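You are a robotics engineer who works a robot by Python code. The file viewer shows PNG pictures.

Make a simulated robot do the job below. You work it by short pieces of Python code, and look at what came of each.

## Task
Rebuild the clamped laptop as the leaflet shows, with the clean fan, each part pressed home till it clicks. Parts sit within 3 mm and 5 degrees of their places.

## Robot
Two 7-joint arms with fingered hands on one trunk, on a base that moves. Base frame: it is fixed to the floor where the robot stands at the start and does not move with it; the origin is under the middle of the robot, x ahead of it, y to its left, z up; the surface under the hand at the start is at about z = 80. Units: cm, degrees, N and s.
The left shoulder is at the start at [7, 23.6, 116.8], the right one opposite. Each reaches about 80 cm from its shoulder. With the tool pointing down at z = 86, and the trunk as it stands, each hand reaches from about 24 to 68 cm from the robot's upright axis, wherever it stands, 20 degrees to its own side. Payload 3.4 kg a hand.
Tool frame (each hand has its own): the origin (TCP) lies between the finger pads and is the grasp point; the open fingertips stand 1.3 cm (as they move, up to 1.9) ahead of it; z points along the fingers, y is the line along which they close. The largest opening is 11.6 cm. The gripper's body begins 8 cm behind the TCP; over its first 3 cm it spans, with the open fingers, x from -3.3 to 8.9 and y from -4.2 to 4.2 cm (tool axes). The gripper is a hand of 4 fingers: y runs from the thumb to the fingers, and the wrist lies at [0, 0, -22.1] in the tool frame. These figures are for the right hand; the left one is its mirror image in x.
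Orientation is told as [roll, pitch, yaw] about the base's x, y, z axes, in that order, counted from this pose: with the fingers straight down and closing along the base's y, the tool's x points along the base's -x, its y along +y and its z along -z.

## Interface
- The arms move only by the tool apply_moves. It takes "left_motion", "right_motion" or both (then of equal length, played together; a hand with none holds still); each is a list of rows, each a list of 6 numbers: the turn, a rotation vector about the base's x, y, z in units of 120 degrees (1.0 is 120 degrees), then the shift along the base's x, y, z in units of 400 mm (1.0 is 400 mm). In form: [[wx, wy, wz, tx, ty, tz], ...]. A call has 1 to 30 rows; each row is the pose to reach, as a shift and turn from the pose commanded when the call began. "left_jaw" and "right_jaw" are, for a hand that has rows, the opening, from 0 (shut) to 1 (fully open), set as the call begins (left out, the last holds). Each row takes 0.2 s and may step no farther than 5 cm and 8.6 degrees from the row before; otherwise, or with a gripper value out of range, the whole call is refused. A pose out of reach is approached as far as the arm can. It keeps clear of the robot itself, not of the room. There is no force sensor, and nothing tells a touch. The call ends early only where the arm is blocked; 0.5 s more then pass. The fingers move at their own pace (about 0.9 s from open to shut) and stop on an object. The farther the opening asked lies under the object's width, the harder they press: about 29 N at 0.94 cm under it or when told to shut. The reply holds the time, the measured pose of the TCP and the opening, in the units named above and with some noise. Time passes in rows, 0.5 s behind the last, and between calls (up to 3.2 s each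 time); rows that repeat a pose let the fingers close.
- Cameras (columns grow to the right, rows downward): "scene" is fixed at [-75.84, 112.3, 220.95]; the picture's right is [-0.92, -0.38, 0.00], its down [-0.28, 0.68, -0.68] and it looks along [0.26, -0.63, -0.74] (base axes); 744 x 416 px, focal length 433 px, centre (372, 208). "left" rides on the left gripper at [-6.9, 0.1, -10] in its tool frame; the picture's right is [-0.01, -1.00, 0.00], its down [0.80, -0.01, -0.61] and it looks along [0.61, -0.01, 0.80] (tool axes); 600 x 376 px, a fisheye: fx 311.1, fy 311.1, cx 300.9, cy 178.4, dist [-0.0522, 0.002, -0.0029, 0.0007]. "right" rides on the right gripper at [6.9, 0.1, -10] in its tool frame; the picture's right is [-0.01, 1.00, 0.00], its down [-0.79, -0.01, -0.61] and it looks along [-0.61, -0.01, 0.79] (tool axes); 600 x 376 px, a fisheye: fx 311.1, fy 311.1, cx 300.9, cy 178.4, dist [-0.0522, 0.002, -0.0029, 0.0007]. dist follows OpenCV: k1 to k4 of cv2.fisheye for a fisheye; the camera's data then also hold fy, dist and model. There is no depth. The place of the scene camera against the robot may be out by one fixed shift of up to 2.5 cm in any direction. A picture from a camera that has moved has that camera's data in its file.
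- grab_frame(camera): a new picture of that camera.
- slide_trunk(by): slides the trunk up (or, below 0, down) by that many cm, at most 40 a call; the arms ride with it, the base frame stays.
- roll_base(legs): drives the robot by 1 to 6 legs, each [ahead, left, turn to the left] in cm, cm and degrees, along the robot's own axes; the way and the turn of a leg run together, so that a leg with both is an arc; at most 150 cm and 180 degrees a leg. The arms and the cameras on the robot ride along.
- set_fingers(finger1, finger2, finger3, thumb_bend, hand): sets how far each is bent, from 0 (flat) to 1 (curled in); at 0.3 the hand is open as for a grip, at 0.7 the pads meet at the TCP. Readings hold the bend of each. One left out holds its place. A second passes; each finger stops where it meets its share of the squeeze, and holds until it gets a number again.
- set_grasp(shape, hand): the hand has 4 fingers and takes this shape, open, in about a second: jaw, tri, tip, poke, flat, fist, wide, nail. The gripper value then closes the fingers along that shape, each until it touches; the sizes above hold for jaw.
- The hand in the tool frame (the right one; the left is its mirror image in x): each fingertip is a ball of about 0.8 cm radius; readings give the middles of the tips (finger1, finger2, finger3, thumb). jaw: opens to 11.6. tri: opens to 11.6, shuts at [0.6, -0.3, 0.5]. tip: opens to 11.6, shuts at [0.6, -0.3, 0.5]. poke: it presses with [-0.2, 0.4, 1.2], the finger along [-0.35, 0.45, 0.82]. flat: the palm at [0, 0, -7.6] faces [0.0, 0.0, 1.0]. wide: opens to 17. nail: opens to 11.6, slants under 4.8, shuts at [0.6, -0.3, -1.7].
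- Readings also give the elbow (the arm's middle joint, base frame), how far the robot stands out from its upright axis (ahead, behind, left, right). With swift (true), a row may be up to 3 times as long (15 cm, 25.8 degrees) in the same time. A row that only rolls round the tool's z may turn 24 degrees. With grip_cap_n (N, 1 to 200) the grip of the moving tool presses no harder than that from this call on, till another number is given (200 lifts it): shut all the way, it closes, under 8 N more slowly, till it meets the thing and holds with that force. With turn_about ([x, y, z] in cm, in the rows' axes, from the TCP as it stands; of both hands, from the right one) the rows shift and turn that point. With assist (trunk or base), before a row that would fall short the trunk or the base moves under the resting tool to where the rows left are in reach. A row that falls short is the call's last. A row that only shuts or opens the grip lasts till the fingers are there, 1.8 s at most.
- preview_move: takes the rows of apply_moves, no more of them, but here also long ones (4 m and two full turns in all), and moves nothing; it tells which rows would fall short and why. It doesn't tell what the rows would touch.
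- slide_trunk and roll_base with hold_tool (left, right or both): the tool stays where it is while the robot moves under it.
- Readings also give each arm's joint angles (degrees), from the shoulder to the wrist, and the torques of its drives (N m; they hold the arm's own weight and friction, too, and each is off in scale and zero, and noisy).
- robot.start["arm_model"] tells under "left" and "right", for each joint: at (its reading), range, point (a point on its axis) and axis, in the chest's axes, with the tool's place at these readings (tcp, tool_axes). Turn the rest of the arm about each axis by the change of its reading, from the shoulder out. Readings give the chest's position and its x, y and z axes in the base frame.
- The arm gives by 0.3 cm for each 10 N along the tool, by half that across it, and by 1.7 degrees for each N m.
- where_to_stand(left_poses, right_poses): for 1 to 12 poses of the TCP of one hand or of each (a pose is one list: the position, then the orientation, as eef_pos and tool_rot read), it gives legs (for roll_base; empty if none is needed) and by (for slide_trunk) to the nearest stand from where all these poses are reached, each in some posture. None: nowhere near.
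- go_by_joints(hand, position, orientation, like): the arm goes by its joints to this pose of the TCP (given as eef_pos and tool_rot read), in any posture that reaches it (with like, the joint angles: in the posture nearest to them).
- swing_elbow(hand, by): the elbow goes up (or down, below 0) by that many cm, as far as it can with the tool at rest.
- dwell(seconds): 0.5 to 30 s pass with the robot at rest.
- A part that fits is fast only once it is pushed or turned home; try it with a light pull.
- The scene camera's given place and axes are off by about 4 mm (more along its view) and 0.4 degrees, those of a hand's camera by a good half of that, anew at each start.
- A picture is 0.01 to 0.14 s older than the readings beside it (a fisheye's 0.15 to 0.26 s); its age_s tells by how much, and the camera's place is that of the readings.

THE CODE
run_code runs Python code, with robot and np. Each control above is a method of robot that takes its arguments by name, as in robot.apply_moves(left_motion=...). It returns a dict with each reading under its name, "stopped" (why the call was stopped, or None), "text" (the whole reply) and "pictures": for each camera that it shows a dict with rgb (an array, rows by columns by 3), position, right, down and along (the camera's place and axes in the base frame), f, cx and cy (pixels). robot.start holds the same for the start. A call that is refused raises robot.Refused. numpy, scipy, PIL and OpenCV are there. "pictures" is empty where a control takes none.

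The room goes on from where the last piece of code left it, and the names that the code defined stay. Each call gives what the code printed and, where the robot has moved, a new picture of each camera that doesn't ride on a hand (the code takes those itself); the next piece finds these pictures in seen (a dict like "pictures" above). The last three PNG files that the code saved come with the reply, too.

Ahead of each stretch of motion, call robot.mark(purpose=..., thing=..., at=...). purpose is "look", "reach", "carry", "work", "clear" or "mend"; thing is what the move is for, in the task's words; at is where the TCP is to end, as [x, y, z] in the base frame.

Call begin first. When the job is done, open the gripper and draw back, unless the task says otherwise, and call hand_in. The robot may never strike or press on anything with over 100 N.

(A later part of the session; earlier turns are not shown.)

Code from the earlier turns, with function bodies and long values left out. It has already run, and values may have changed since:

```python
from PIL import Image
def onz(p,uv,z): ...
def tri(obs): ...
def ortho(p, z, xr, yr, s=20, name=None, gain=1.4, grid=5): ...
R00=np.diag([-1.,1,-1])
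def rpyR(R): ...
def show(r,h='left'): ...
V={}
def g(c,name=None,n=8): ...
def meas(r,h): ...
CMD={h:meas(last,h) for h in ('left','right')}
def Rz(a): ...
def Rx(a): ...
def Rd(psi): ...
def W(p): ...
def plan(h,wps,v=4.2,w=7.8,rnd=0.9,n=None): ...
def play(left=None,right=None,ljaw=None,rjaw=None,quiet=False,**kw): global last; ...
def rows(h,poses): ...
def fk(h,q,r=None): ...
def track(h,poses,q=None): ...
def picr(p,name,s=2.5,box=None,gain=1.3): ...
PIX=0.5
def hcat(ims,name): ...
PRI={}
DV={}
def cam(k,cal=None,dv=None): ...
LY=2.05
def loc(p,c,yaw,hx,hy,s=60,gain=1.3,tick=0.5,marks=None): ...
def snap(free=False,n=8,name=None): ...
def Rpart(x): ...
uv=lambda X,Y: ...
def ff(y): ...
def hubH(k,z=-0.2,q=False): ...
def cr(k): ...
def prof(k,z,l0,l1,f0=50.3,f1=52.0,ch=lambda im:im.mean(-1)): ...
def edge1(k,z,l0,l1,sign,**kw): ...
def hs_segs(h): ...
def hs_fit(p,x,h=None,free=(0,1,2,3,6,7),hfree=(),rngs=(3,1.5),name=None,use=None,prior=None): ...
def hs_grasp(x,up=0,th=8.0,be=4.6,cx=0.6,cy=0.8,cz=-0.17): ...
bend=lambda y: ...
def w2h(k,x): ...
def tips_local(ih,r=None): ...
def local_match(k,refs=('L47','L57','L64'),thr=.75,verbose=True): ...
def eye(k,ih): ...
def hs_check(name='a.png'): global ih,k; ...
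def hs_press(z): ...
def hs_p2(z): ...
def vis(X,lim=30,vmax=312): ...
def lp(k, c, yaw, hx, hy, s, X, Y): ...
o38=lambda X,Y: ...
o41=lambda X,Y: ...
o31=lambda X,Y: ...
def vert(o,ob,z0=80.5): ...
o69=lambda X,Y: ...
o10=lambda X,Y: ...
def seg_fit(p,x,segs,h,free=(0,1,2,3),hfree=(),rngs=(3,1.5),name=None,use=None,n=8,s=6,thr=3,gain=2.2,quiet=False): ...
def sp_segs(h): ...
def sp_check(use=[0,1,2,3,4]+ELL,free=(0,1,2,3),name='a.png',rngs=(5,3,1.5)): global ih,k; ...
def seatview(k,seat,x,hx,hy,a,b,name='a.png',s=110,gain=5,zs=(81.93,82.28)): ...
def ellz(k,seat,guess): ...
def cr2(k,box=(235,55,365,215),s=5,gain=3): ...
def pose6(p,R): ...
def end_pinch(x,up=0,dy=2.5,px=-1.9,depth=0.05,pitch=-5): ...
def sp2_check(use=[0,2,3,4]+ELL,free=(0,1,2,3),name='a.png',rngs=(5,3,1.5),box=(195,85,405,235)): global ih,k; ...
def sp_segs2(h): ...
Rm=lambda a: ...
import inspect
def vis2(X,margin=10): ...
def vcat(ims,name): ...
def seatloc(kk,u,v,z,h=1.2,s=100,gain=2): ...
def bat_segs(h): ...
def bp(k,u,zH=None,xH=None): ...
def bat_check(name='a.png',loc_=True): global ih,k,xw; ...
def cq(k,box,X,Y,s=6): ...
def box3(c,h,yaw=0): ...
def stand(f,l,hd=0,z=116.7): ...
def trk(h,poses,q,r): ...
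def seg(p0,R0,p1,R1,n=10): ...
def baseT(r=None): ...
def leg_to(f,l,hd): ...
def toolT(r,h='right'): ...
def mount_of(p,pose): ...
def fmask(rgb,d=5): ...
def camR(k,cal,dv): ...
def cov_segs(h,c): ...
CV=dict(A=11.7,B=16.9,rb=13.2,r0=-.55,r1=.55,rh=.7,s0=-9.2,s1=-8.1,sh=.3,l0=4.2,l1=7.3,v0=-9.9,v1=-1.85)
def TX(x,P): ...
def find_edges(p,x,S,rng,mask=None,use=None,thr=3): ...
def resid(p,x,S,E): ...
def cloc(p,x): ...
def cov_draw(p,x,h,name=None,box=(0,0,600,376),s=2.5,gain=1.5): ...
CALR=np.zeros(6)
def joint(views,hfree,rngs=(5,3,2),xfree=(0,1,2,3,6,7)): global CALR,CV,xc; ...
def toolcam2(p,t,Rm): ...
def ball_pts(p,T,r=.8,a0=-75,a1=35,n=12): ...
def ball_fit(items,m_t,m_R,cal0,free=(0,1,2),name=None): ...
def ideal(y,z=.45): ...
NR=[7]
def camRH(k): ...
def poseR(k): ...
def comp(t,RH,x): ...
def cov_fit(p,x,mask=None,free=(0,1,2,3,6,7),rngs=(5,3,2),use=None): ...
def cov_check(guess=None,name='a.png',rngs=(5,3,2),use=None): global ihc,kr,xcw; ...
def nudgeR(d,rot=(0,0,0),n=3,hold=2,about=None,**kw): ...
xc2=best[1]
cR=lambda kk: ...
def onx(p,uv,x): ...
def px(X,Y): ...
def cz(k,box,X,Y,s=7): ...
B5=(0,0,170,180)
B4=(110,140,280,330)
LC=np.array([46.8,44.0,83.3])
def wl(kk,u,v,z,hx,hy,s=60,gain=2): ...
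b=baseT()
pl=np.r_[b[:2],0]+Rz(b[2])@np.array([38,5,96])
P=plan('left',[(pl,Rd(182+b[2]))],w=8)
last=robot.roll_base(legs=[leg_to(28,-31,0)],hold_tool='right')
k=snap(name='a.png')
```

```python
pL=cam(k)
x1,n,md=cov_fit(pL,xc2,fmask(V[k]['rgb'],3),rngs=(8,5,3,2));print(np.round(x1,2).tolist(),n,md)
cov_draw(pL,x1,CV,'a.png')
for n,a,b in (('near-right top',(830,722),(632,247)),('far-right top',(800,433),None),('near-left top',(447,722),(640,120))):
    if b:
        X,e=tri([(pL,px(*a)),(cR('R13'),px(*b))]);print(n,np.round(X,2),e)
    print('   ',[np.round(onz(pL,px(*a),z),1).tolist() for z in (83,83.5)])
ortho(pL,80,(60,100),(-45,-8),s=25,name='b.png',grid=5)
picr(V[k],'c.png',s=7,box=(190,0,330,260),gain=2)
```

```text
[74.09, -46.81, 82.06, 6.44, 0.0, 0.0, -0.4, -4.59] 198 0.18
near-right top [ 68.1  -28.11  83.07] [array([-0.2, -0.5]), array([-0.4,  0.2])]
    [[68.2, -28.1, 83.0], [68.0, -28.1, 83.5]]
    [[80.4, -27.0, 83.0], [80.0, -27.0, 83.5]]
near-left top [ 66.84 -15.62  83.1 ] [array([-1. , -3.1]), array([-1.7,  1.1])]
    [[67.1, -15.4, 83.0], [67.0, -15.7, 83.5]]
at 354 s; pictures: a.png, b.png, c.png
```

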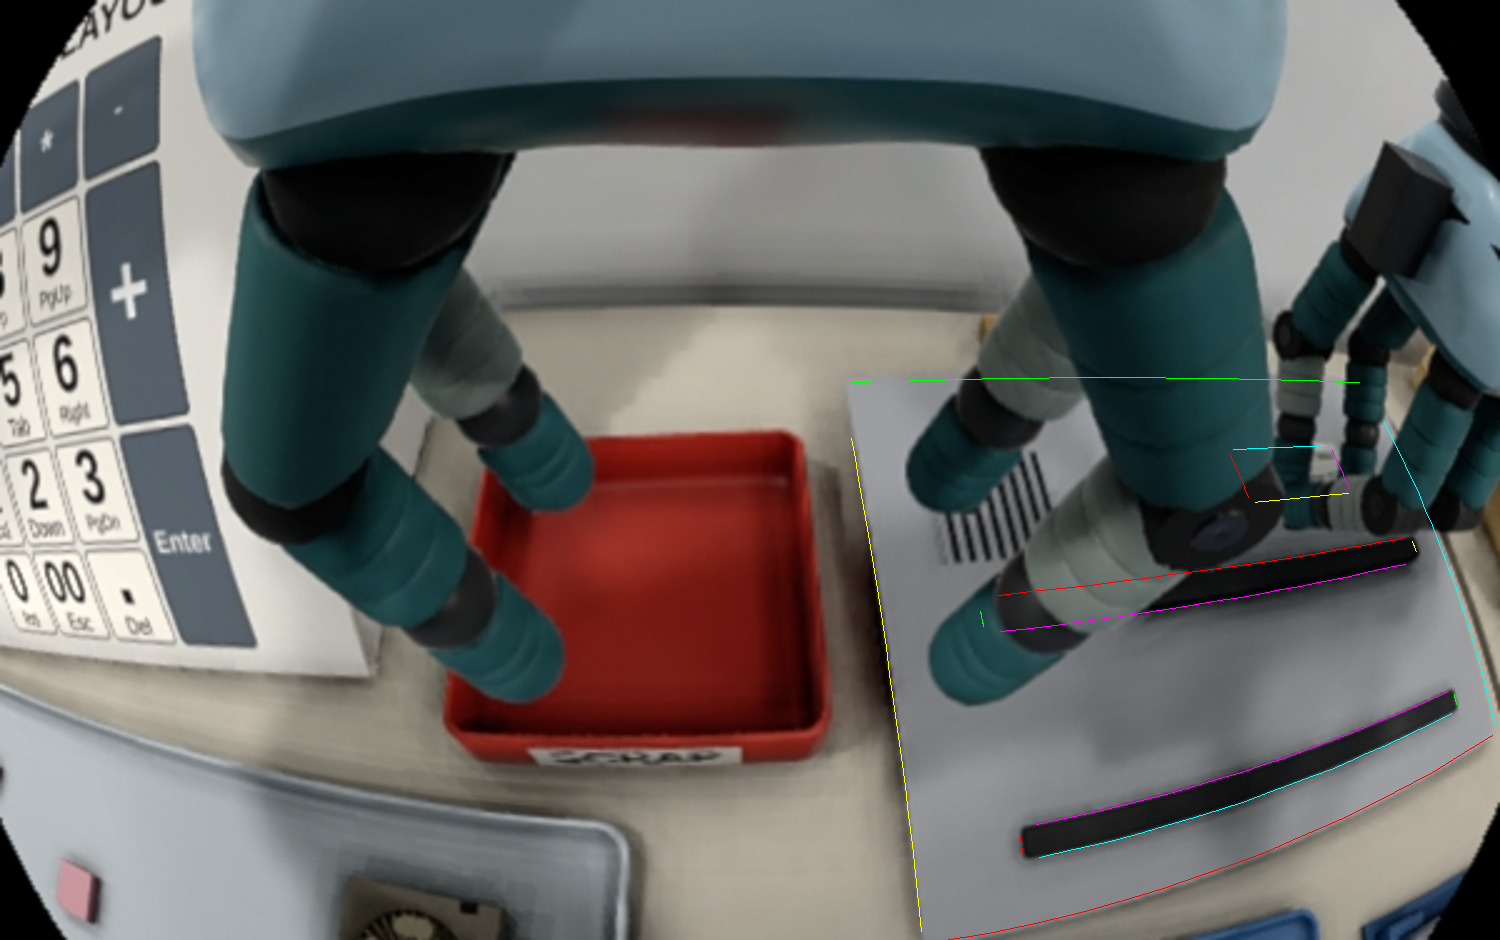

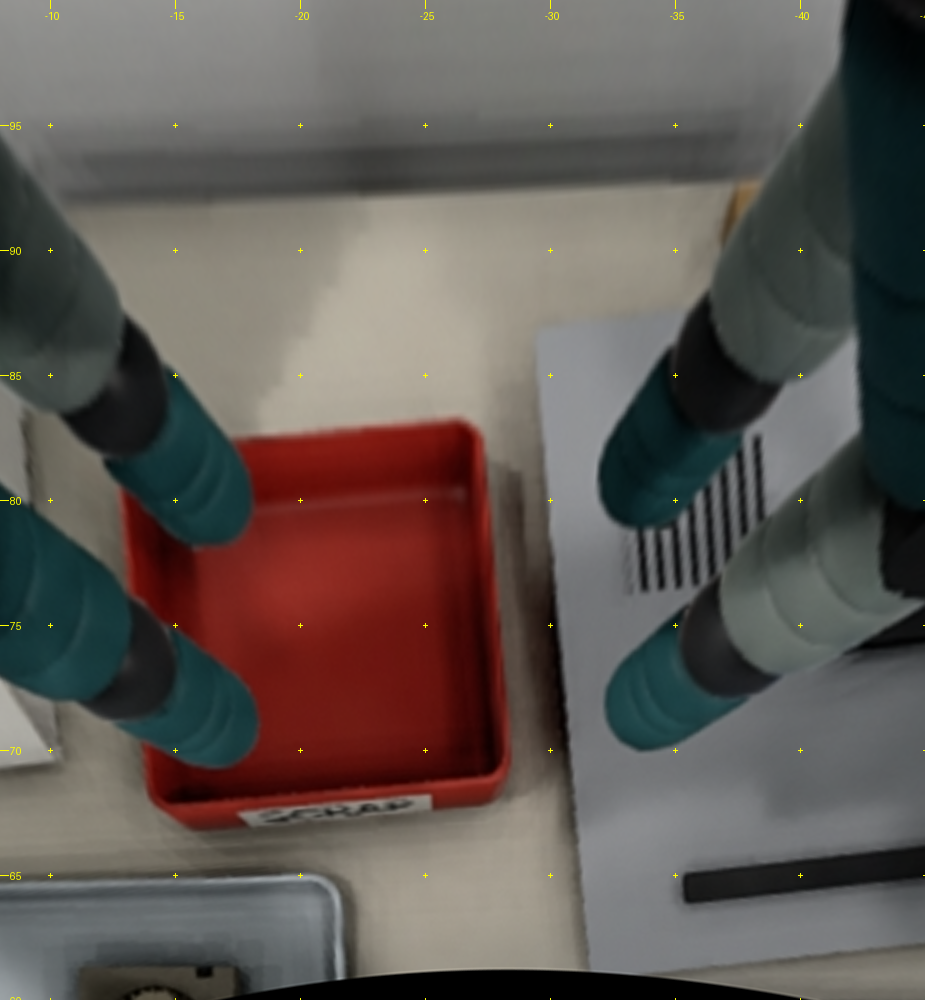

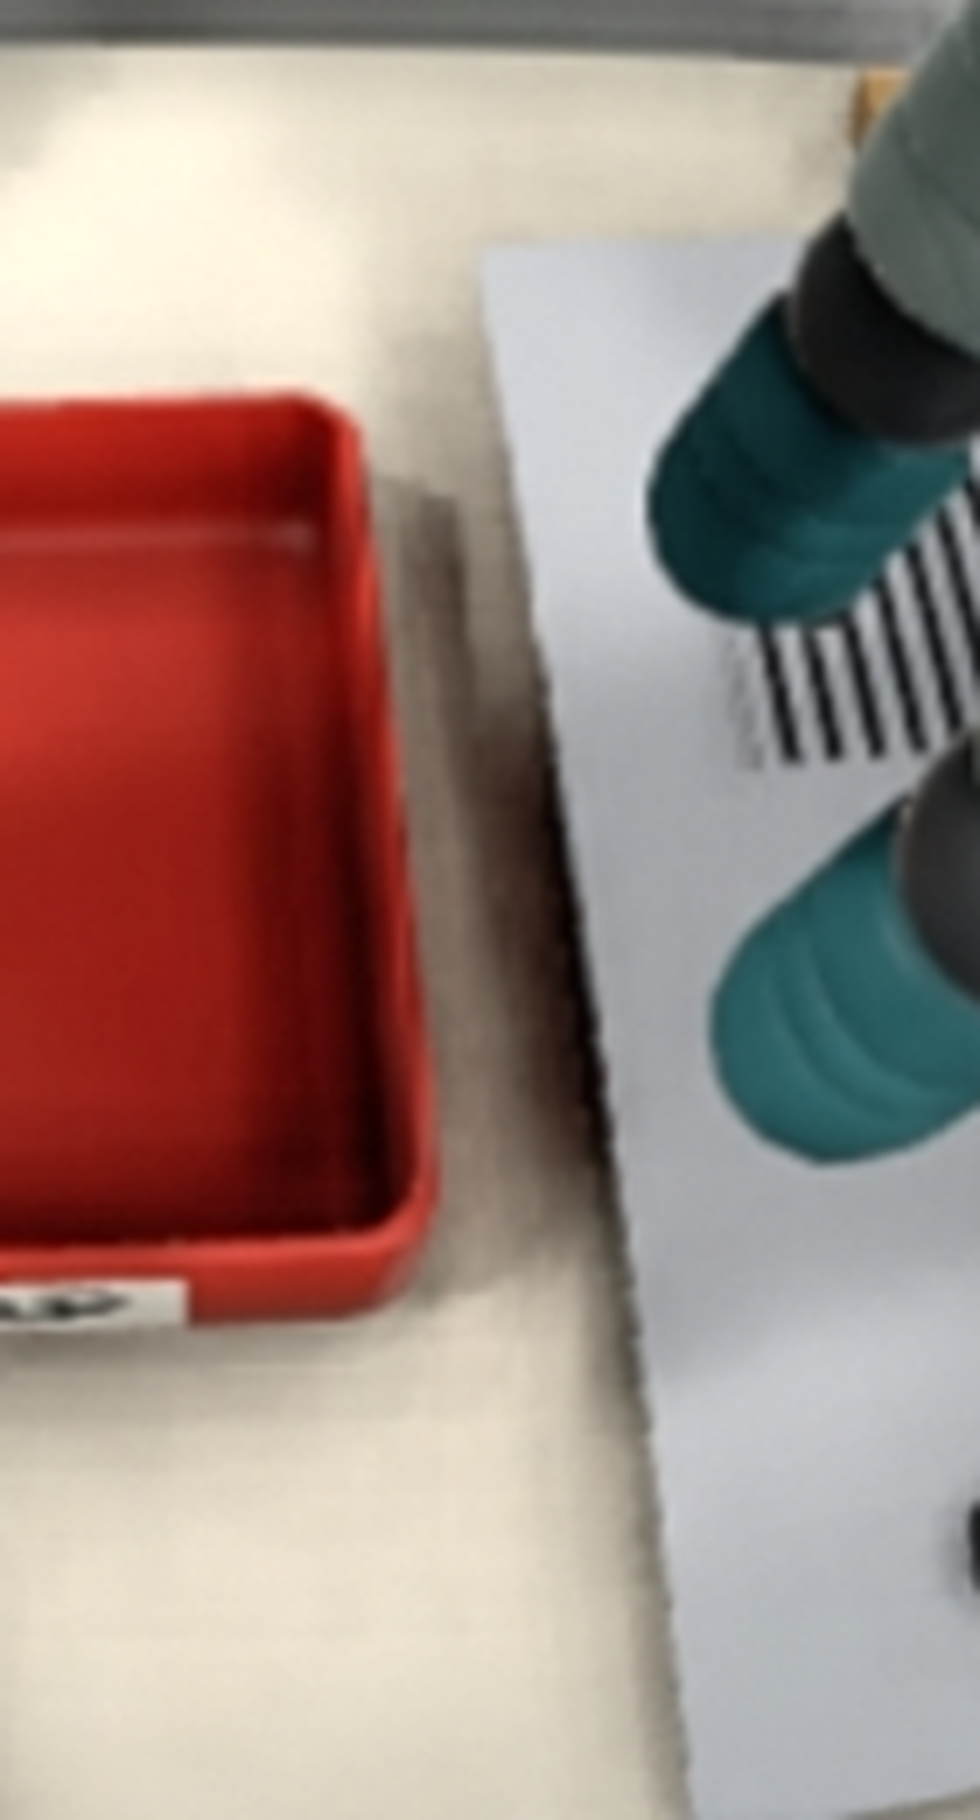

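```python
xc2=np.array([74.2,-46.9,82.12,6.55,0,0,0,-3.9])
RH=Rpart(xc2)@Rz(90);pg=xc2[:3]+Rpart(xc2)@np.array([0,0,1.5]);Rg=RH@R00
robot.mark(purpose="mend",thing="cover",at=W(pg))
P=plan('right',[(pg+[0,0,2],Rg,2.5),(pg,Rg,1.2)])
print(len(P),track('right',P))
play(right=P+[P[-1]]*2,rjaw=.2,grip_cap_n=20)
cov_check(xc2,rngs=(8,5,3,2))
```

```text
6 (array([  77.3,   45.3,  -95.2,  104.9,   74.2,  -76.5, -124.4]), np.float64(0.0))
t 355.7 stopped None | posT [ 74.2  -46.88  83.6 ] rpyT [-3.6 -0.1 96.7] w 2.2
  q [76.7, 45.5, -94.4, 105.4, 74.0, -77.0, -124.3] tq [12.56, 0.87, 6.41, 1.16, -0.18, 0.05, 0.08] tips [[1.86, 1.86, 0.53], [-1.91, 1.93, 0.57], [-1.89, -2.02, 0.43], [1.88, -2.0, 0.5]]
  err [ 0.1   0.03 -0.02] [0.1 0.3 0.2]
R13 tcp [ 74.23 -46.9   83.64] [-3.8 -0.3 96.6] -cmd [0.13 0.01 0.02]
 in hand [-0.23, 0.09, -1.49, -90.36, -0.66, -2.59] 105 0.24 world [74.27, -47.12, 82.15, 6.24, -0.36, -6.37]
 tips [[-1.72, -1.65, 1.02], [-1.81, 2.12, 1.03], [2.14, 2.12, 0.99], [2.14, -1.65, 0.88]]
at 356 s; pictures: scene, a.png
```

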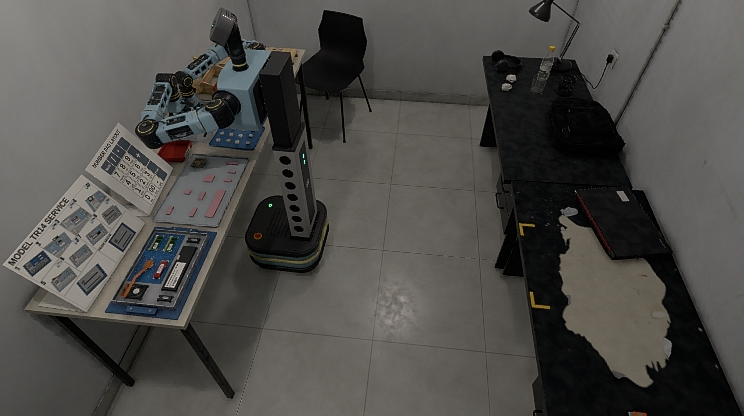

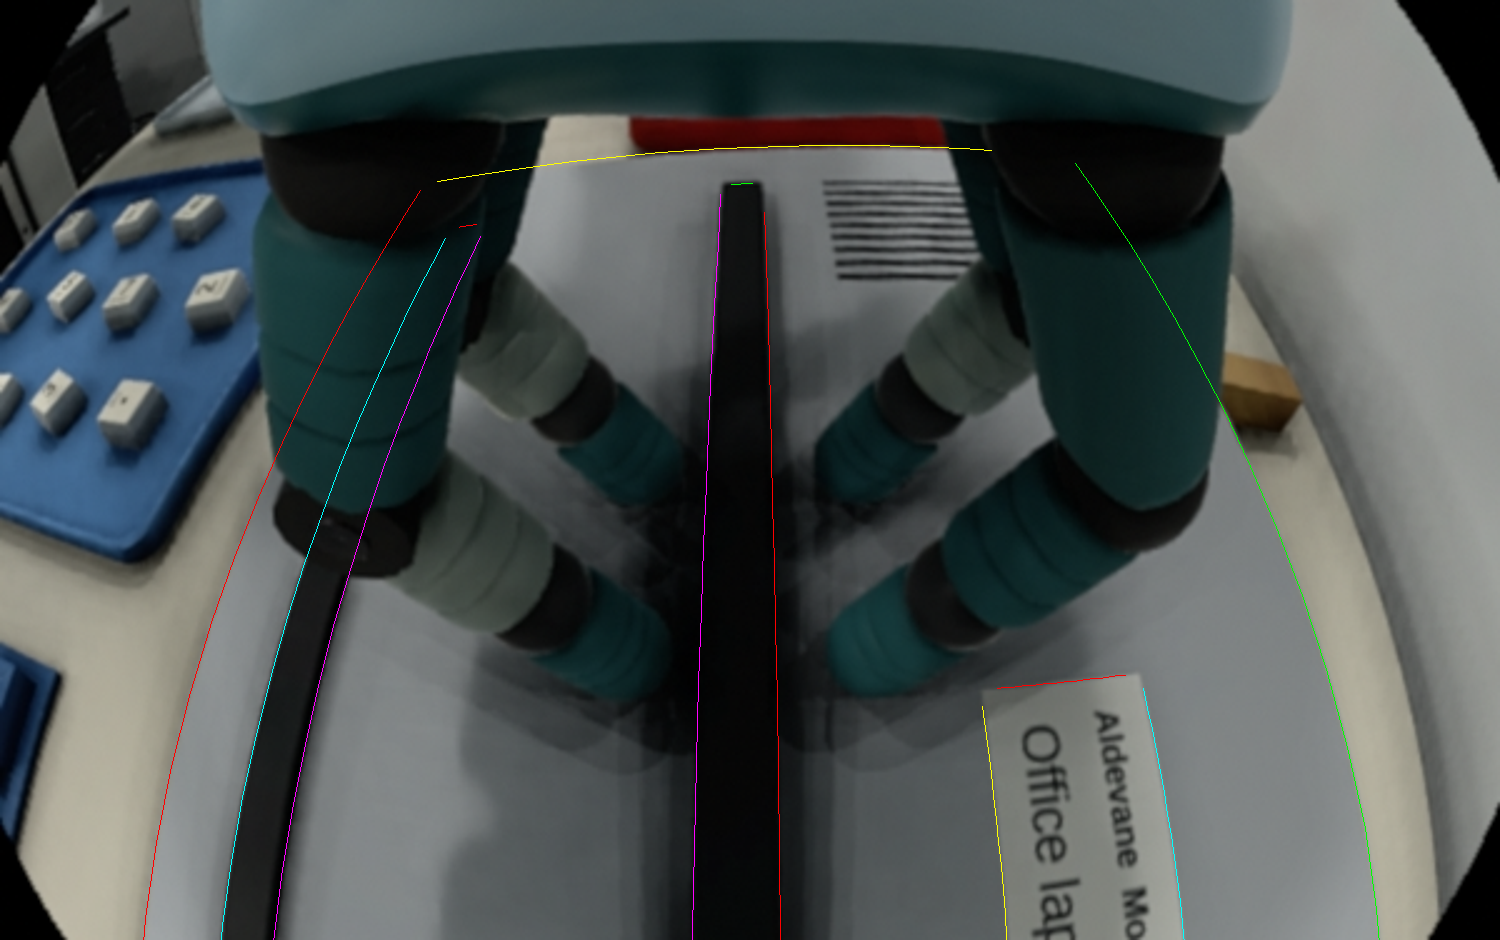

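```python
k=snap();pL=cam(k)
for ry in (-4,-6.5):
    x0=x1.copy();x0[7]=ry
    xx,n,md=cov_fit(pL,x0,fmask(V[k]['rgb'],3),rngs=(6,4,3,2));print(np.round(xx,2).tolist(),n,md)
d=np.abs(V[k]['rgb']-V['L167']['rgb']).mean(2);Image.fromarray(np.clip(d*8,0,255).astype(np.uint8)).rotate(180).resize((1500,940)).save('b.png')
cov_draw(pL,xx,CV,'a.png')
```

```text
L168 tcp [ 66.25 -25.59  96.03] [ 1.00e-01 -1.00e-01 -1.78e+02] -cmd [-0.05  0.13 -0.01]
[74.12, -46.83, 82.02, 6.44, 0.0, 0.0, -0.11, -4.22] 149 0.2
[74.12, -46.83, 82.02, 6.44, 0.0, 0.0, -0.1, -4.2] 149 0.2
at 356 s; pictures: b.png, a.png
```

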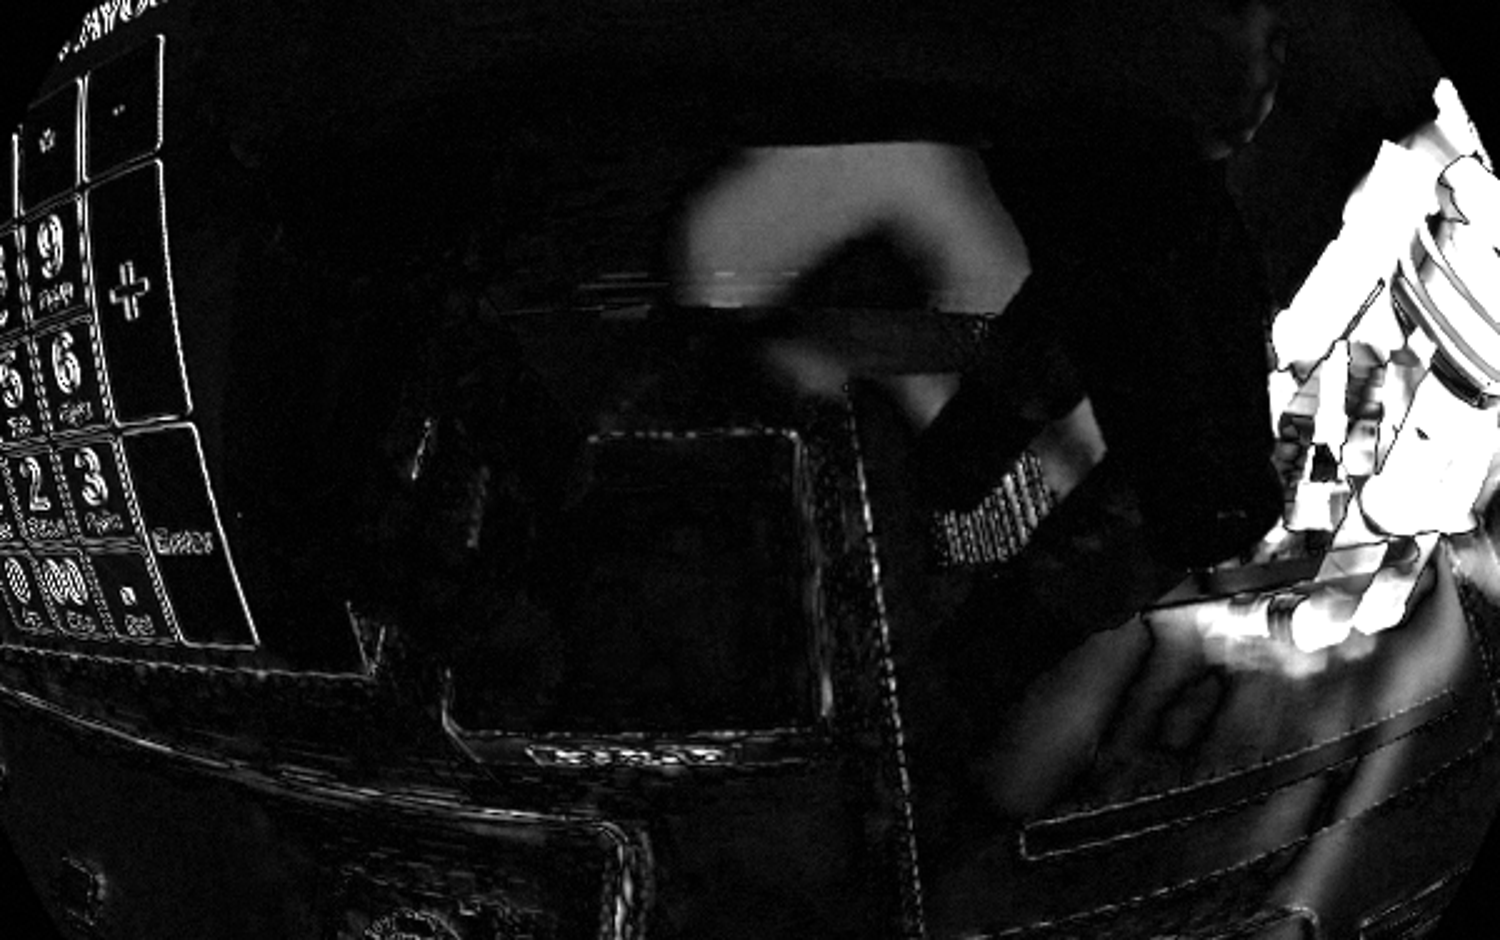

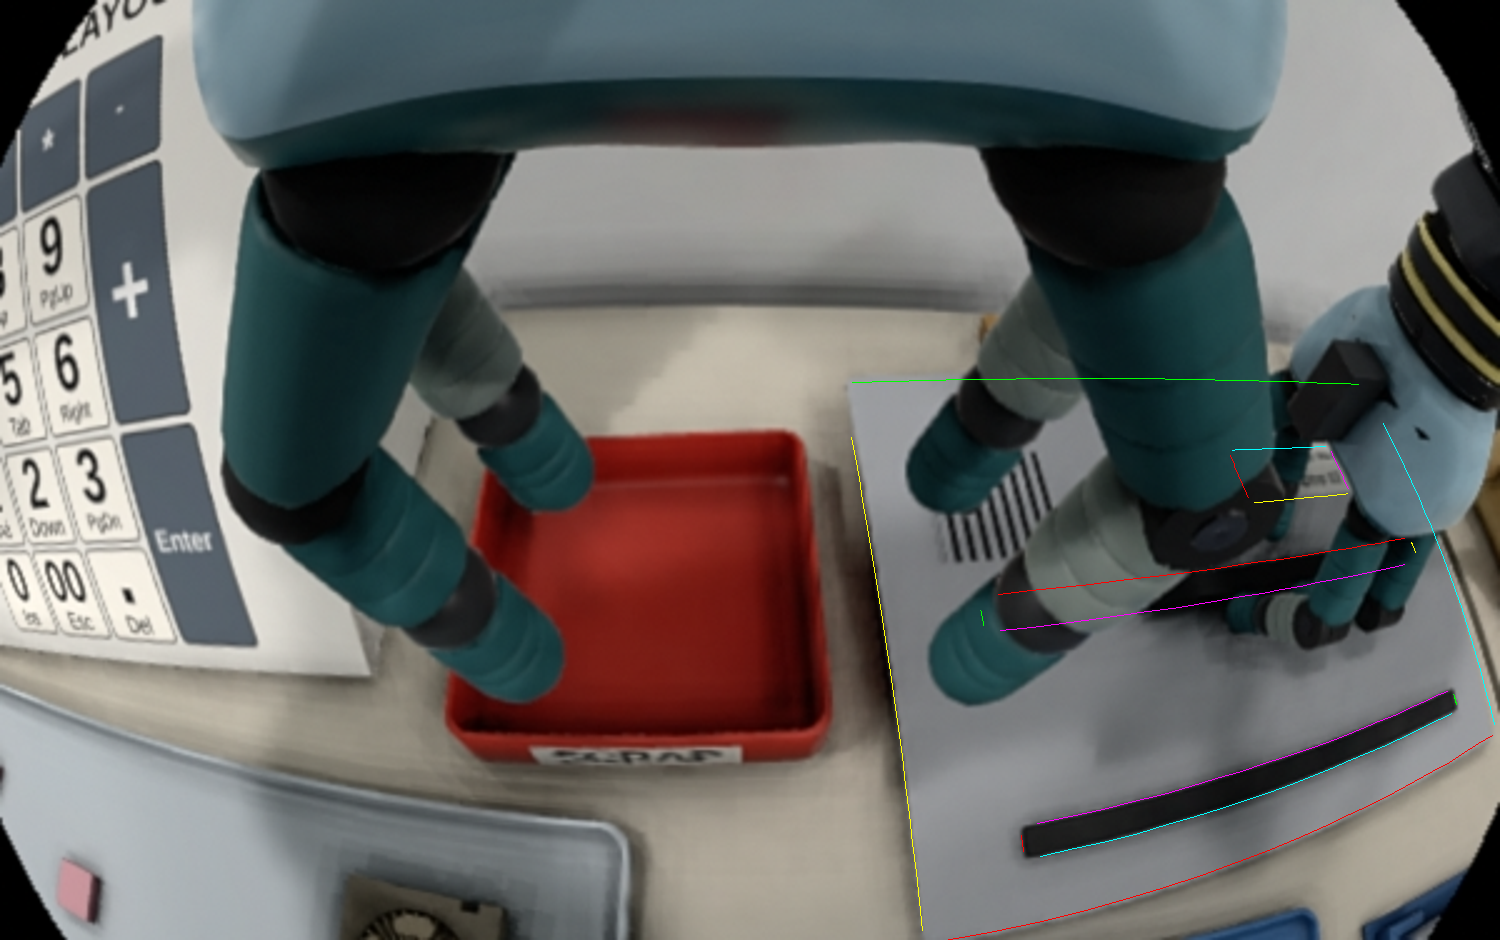

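```python
src=inspect.getsource(cov_segs).replace("[A,B-.5,0],O,'bright',30)","[A,B-.5,0],O,FARCH,30)");FARCH='bluish';exec(src)
xx,n,md=cov_fit(pL,xx,fmask(V[k]['rgb'],3),rngs=(6,4,3,2));print('L168',np.round(xx,2).tolist(),n,md)
for kk in ('R12','R13'):
    xx,n,md=cov_fit(camR(kk,CALR,np.zeros(6)),xx,fmask(V[kk]['rgb'],3),rngs=(8,6,4,3,2));print(kk,np.round(xx,2).tolist(),n,md)
    x3,n,md=cov_fit(camR(kk,CALR,np.zeros(6)),xx,fmask(V[kk]['rgb'],3),rngs=(4,3,2),use=list(range(4,16)));print(kk,np.round(x3,2).tolist(),n,md)
cov_draw(camR('R12',CALR,np.zeros(6)),xx,CV,'a.png')
```

```text
L168 [74.1, -46.79, 82.18, 6.48, 0.0, 0.0, 0.15, -5.04] 155 0.22
R12 [74.26, -46.96, 82.14, 6.59, 0.0, 0.0, 0.06, -3.56] 111 0.17
R12 [74.26, -46.95, 82.12, 6.61, 0.0, 0.0, 0.1, -3.54] 81 0.12
R13 [74.27, -47.12, 82.15, 6.24, 0.0, 0.0, -0.36, -6.38] 114 0.22
R13 [74.27, -47.12, 82.16, 6.27, 0.0, 0.0, -0.16, -6.22] 79 0.16
at 356 s; pictures: a.png
```

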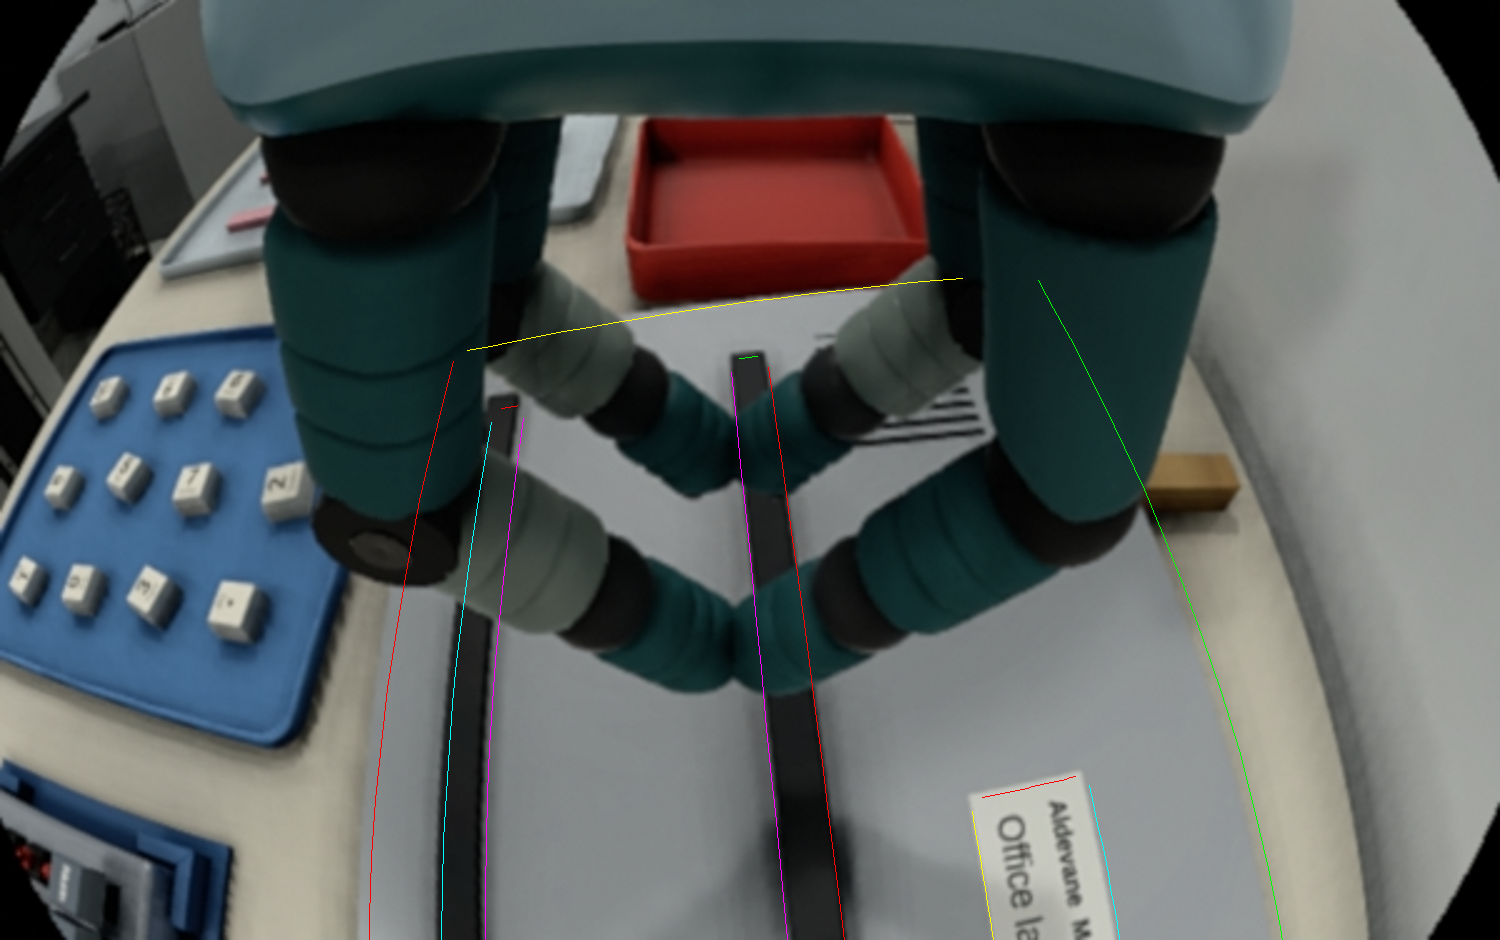

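```python
def hp(x,dz=1.13):
    x=np.array(x,float);Rp=Rpart(x);return x[:3]+Rp@np.array([0,0,dz]),Rp@Rz(90.2)@R00
off=np.array([.12,.01,.02])
p0,R0=hp([74.27,-47.1,82.15,6.3,0,0,0,-6.2],1.05)
play(right=plan('right',[(p0-off,R0)],n=3),quiet=True)
play(right=[CMD['right']]*2,rjaw=0,grip_cap_n=6)
w1=hp([75.3,-47.15,83.05,5.7,0,0,0,-3]);w2=hp([81.2,-47.3,83.0,2.4,0,0,0,0]);w3=hp([82.35,-47.3,81.97,1.9,0,0,0,0])
P=plan('right',[(w1[0]-off,w1[1],1.0),(w2[0]-off,w2[1],2.2),(w3[0]-off,w3[1],1.0)],rnd=.6)
print(len(P),[np.round(a[0],1).tolist() for a in P])
play(right=P)
FARCH='bright'
cov_check(np.array([82.35,-47.3,82.0,1.9,0,0,0,0]),rngs=(8,5,3,2))
```

```text
t 357.9 stopped None | posT [ 74.03 -47.18  83.34] rpyT [-6.2 -0.1 96.7] w 0.56
  q [76.2, 47.1, -94.9, 107.8, 70.7, -75.2, -122.7] tq [10.65, 0.58, 5.38, 0.91, -0.13, 0.08, 0.07] tips [[1.89, 1.35, 0.46], [-1.82, 1.26, 0.58], [-1.89, -1.21, 0.5], [1.9, -1.1, 0.46]]
  err [-0.01 -0.06  0.17] [0.1 0.  0.2]
7 [[74.3, -47.1, 83.4], [75.2, -47.2, 84.0], [77.1, -47.2, 84.1], [79.2, -47.3, 84.1], [81.1, -47.3, 84.0], [81.9, -47.3, 83.4], [82.2, -47.3, 83.1]]
t 359.9 stopped None | posT [ 82.13 -47.17  83.15] rpyT [ 0.1 -0.2 92.2] w 0.61
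  q [77.5, 32.5, -92.5, 77.0, 81.8, -78.5, -136.4] tq [14.05, -0.28, 5.25, 0.27, -0.38, 0.28, 0.1] tips [[1.82, 1.3, 0.37], [-1.85, 1.24, 0.53], [-1.75, -1.11, 0.5], [1.9, -1.1, 0.46]]
  err [-0.1   0.14  0.07] [0.2 0.1 0.1]
R14 tcp [ 82.24 -47.17  83.15] [-0.  -0.3 92.2] -cmd [0.01 0.14 0.07]
 in hand [0.05, 0.05, -1.15, -90.37, -0.06, 0.15] 98 0.2 world [82.18, -47.12, 81.99, 1.86, 0.23, 0.12]
 tips [[-1.24, -1.88, 0.78], [-1.2, 1.79, 0.62], [1.15, 1.71, 0.66], [1.16, -1.94, 0.69]]
at 360 s; pictures: scene, a.png
```

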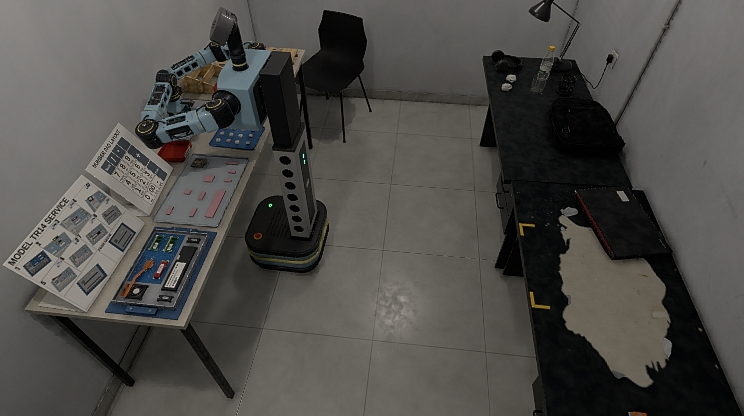

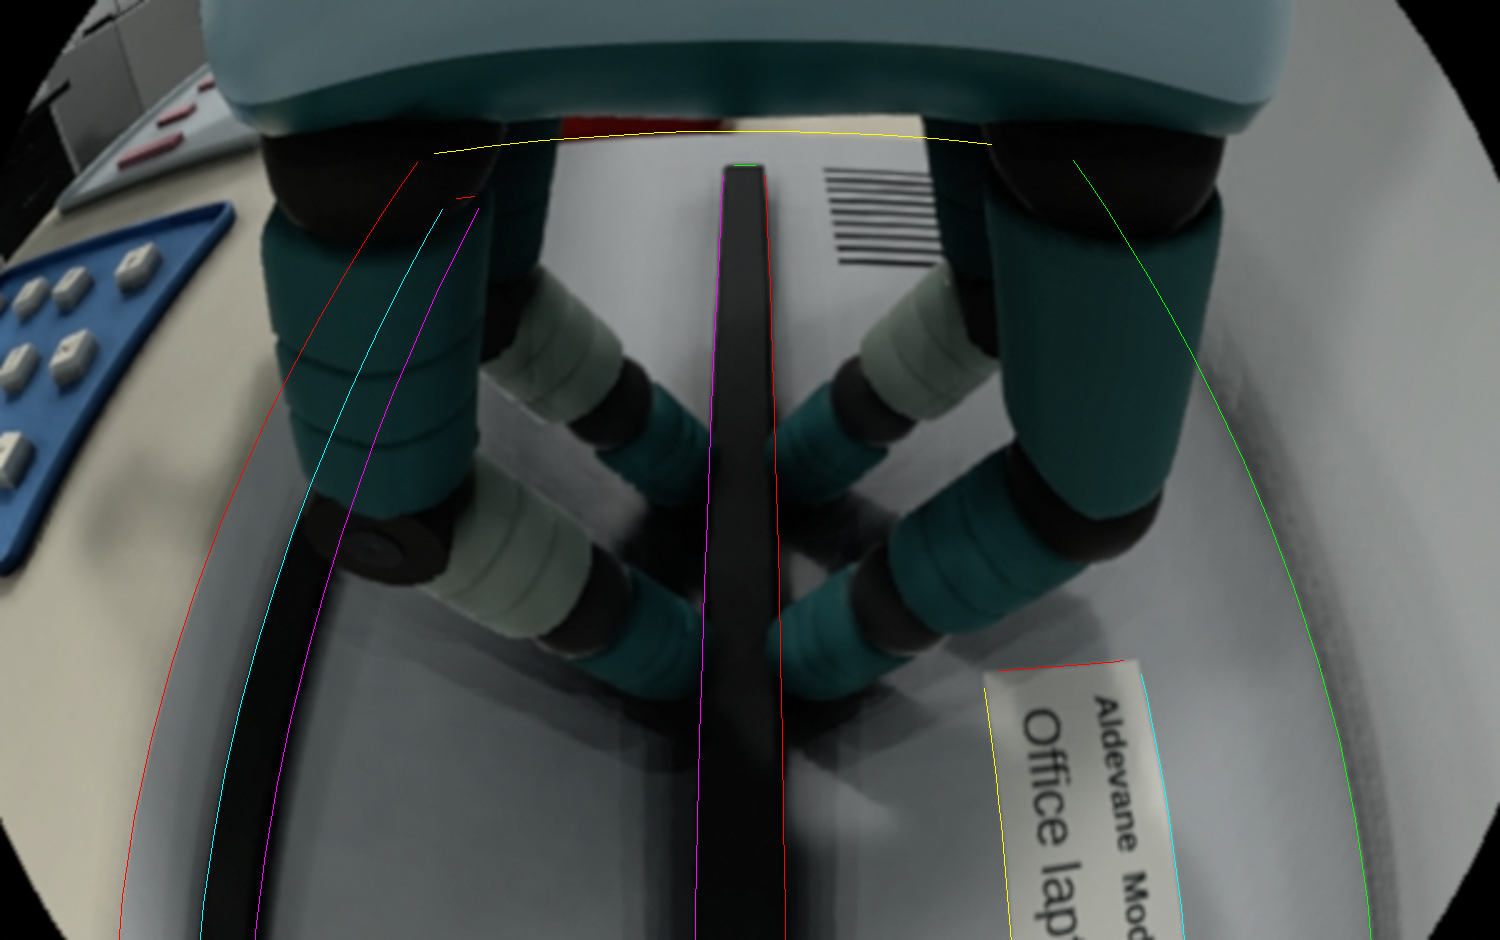

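```python
TAU={'left':24,'right':19};UO={'left':1.8,'right':-.3};BALL=np.array([0,-3.65,.47]);SG={'left':1,'right':-1}
def endpose(h,c,yaw,x,dz):
    """c: centre of the cover's top; x: ball centre outside the edge; dz: ball centre over the cover's top"""
    R=Rz(yaw)@Rx(-SG[h]*TAU[h])@Rd(180 if h=='left' else 0)
    b=np.array(c)+Rz(yaw)@np.array([UO[h],SG[h]*(CV['B']+x),dz]);return b-R@BALL,R
CC=np.array([82.18,-47.12,81.85]);CY=1.86
for h in ('left','right'):
    pp,RR=endpose(h,CC,CY,1.05,-.9);print(h,np.round(pp,2),np.round(rpyR(RR),1),np.round(pp+RR@np.array([0,3.65,.47]),2))
p,R=CMD['right']
hvR=endpose('right',CC,CY,1.0,2.6);hvL=endpose('left',CC,CY,1.0,2.6)
PR=plan('right',[(p+[0,0,3],R,1.5),(hvR[0]+[0,4,2],hvR[1]),(hvR[0],hvR[1],1.5)],w=8.2)
PL=plan('left',[(hvL[0]+[-2,0,4],hvL[1]),(hvL[0],hvL[1],1.5)],n=len(PR))
print(len(PR),len(PL),track('right',PR),track('left',PL))
q,_=track('left',PL);print([np.round(a,1).tolist() for a in fk('left',q)[2]])
print(robot.preview_move(left_motion=rows('left',PL),right_motion=rows('right',PR))['text'])
```

```text
left [ 83.5  -32.38  82.86] [  24.     0.  -178.1] [ 83.62 -35.9   83.92]
right [ 82.35 -61.66  82.58] [19.   0.   1.9] [ 82.23 -58.05  83.33]
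18 18 (array([ 73.3,  53.4, -82.8,  69.8, 101.6, -76.4, -78.9]), np.float64(0.0)) (array([ 67.9,  13.9, -73.4,  63.7,  82.6, -72.2, -44.4]), np.float64(0.0))
[[34.9, -14.0, 117.3], [34.9, -7.3, 117.3], [42.2, -5.3, 114.3], [60.4, -3.3, 107.8], [69.0, -8.5, 106.7], [83.2, -23.5, 106.6], [83.3, -25.7, 101.6]]
every row is in reach
left fingertips at the last pose, as now bent (base frame): [[88.0, -15.2, 87.4], [91.6, -14.2, 87.4], [89.8, -7.8, 84.5], [86.1, -8.8, 84.6]]
right fingertips at the last pose, as now bent (base frame): [[92.6, -39.0, 86.1], [96.3, -38.0, 85.9], [96.9, -40.1, 85.2], [93.2, -41.2, 85.2]]
at 360 s; pictures: scene
```

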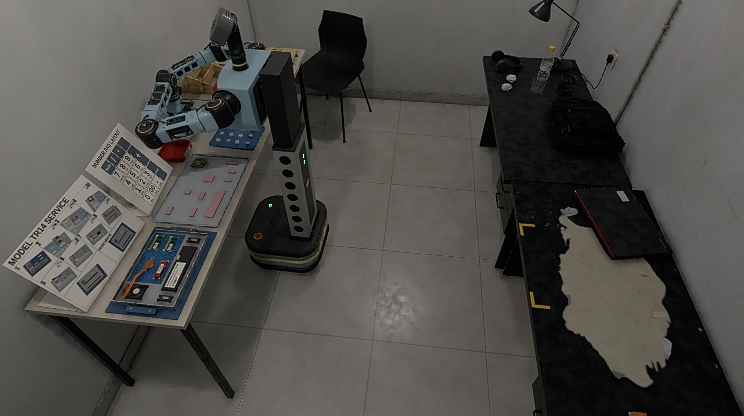

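```python
robot.mark(purpose="reach",thing="cover",at=W(endpose('right',CC,CY,.3,-.9)[0]))
play(left=PL+[PL[-1]]*2,right=PR+[PR[-1]]*2,ljaw=.49,rjaw=.49,grip_cap_n=40)
def both(names=('a.png','b.png'),guess=None,rngs=(6,4,2),free=(0,1,2,3,6,7),use=None,draw=True):
    global k,kr,XL,XR
    k=snap();kr='R%d'%NR[0];NR[0]+=1;g('right',kr)
    out=[]
    for h,p,nm,kk in (('left',cam(k),names[0],k),('right',camR(kr,CALR,np.zeros(6)),names[1],kr)):
        t,R=PRI[k] if h=='left' else poseR(kr)
        T=t+np.array(last[h+'_fingertips'])@R.T
        x0=guess if guess is not None else (XL if h=='left' else XR)
        x,n,md=cov_fit(p,x0,fmask(V[kk]['rgb'],3),rngs=rngs,free=free,use=use);out.append(x)
        Tl=(T-x[:3])@Rpart(x);Tl[:,1]=abs(Tl[:,1])-CV['B']
        print(h,'tcp-cmd',np.round(t-CMD[h][0],2),'cover',np.round(x[[0,1,2,3,6,7]],2).tolist(),n,md,'tips',np.round(Tl,2).tolist())
        if nm:
            if draw:cov_draw(p,x,CV,nm)
            else:picr(V[kk],nm,gain=1.5)
    XL,XR=out
both(guess=np.r_[CC[:2],81.9,CY,0,0,0,0])
```

```text
t 364.0 stopped None | posT [ 83.53 -32.36  86.38] rpyT [ 2.390e+01 -1.000e-01 -1.782e+02] w 5.57
  q [66.9, 14.4, -72.1, 65.3, 81.1, -72.9, -43.7] tq [18.2, -0.87, 3.61, 2.73, 0.24, 0.31, -0.06] tips [[-1.84, 3.6, 0.53], [1.8, 3.67, 0.5], [1.88, -3.55, 0.52], [-1.92, -3.6, 0.44]]
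  err [0.03 0.07 0.02] [ 0.1  0.1 -0.1]
t 364.0 stopped None | posT [ 82.32 -61.6   85.92] rpyT [19.3 -0.1  1.9] w 5.66
  q [72.0, 54.6, -81.3, 72.0, 100.9, -76.3, -78.4] tq [13.17, 2.49, 5.99, 0.76, 0.08, 0.08, 0.08] tips [[1.91, 3.57, 0.56], [-1.91, 3.56, 0.54], [-1.93, -3.59, 0.54], [1.87, -3.6, 0.57]]
  err [-0.03  0.01 -0.16] [ 0.3 -0.1  0. ]
L169 tcp [ 83.49 -32.4   86.32] [ 2.400e+01 -1.000e-01 -1.783e+02] -cmd [-0.01  0.03 -0.04]
left tcp-cmd [-0.01  0.03 -0.04] cover [82.17, -47.04, 81.92, 1.63, 0.07, -0.0] 157 0.12 tips [[-0.1, -5.68, 5.38], [3.54, -5.73, 5.42], [3.6, 0.86, 2.46], [-0.2, 0.93, 2.52]]
right tcp-cmd [-0.15  0.14 -0.28] cover [82.14, -47.22, 81.85, 1.29, -0.12, 0.32] 156 0.19 tips [[-2.23, -6.06, 4.56], [1.59, -6.09, 4.6], [1.7, 0.65, 2.23], [-2.1, 0.7, 2.17]]
at 364 s; pictures: scene, a.png, b.png
```

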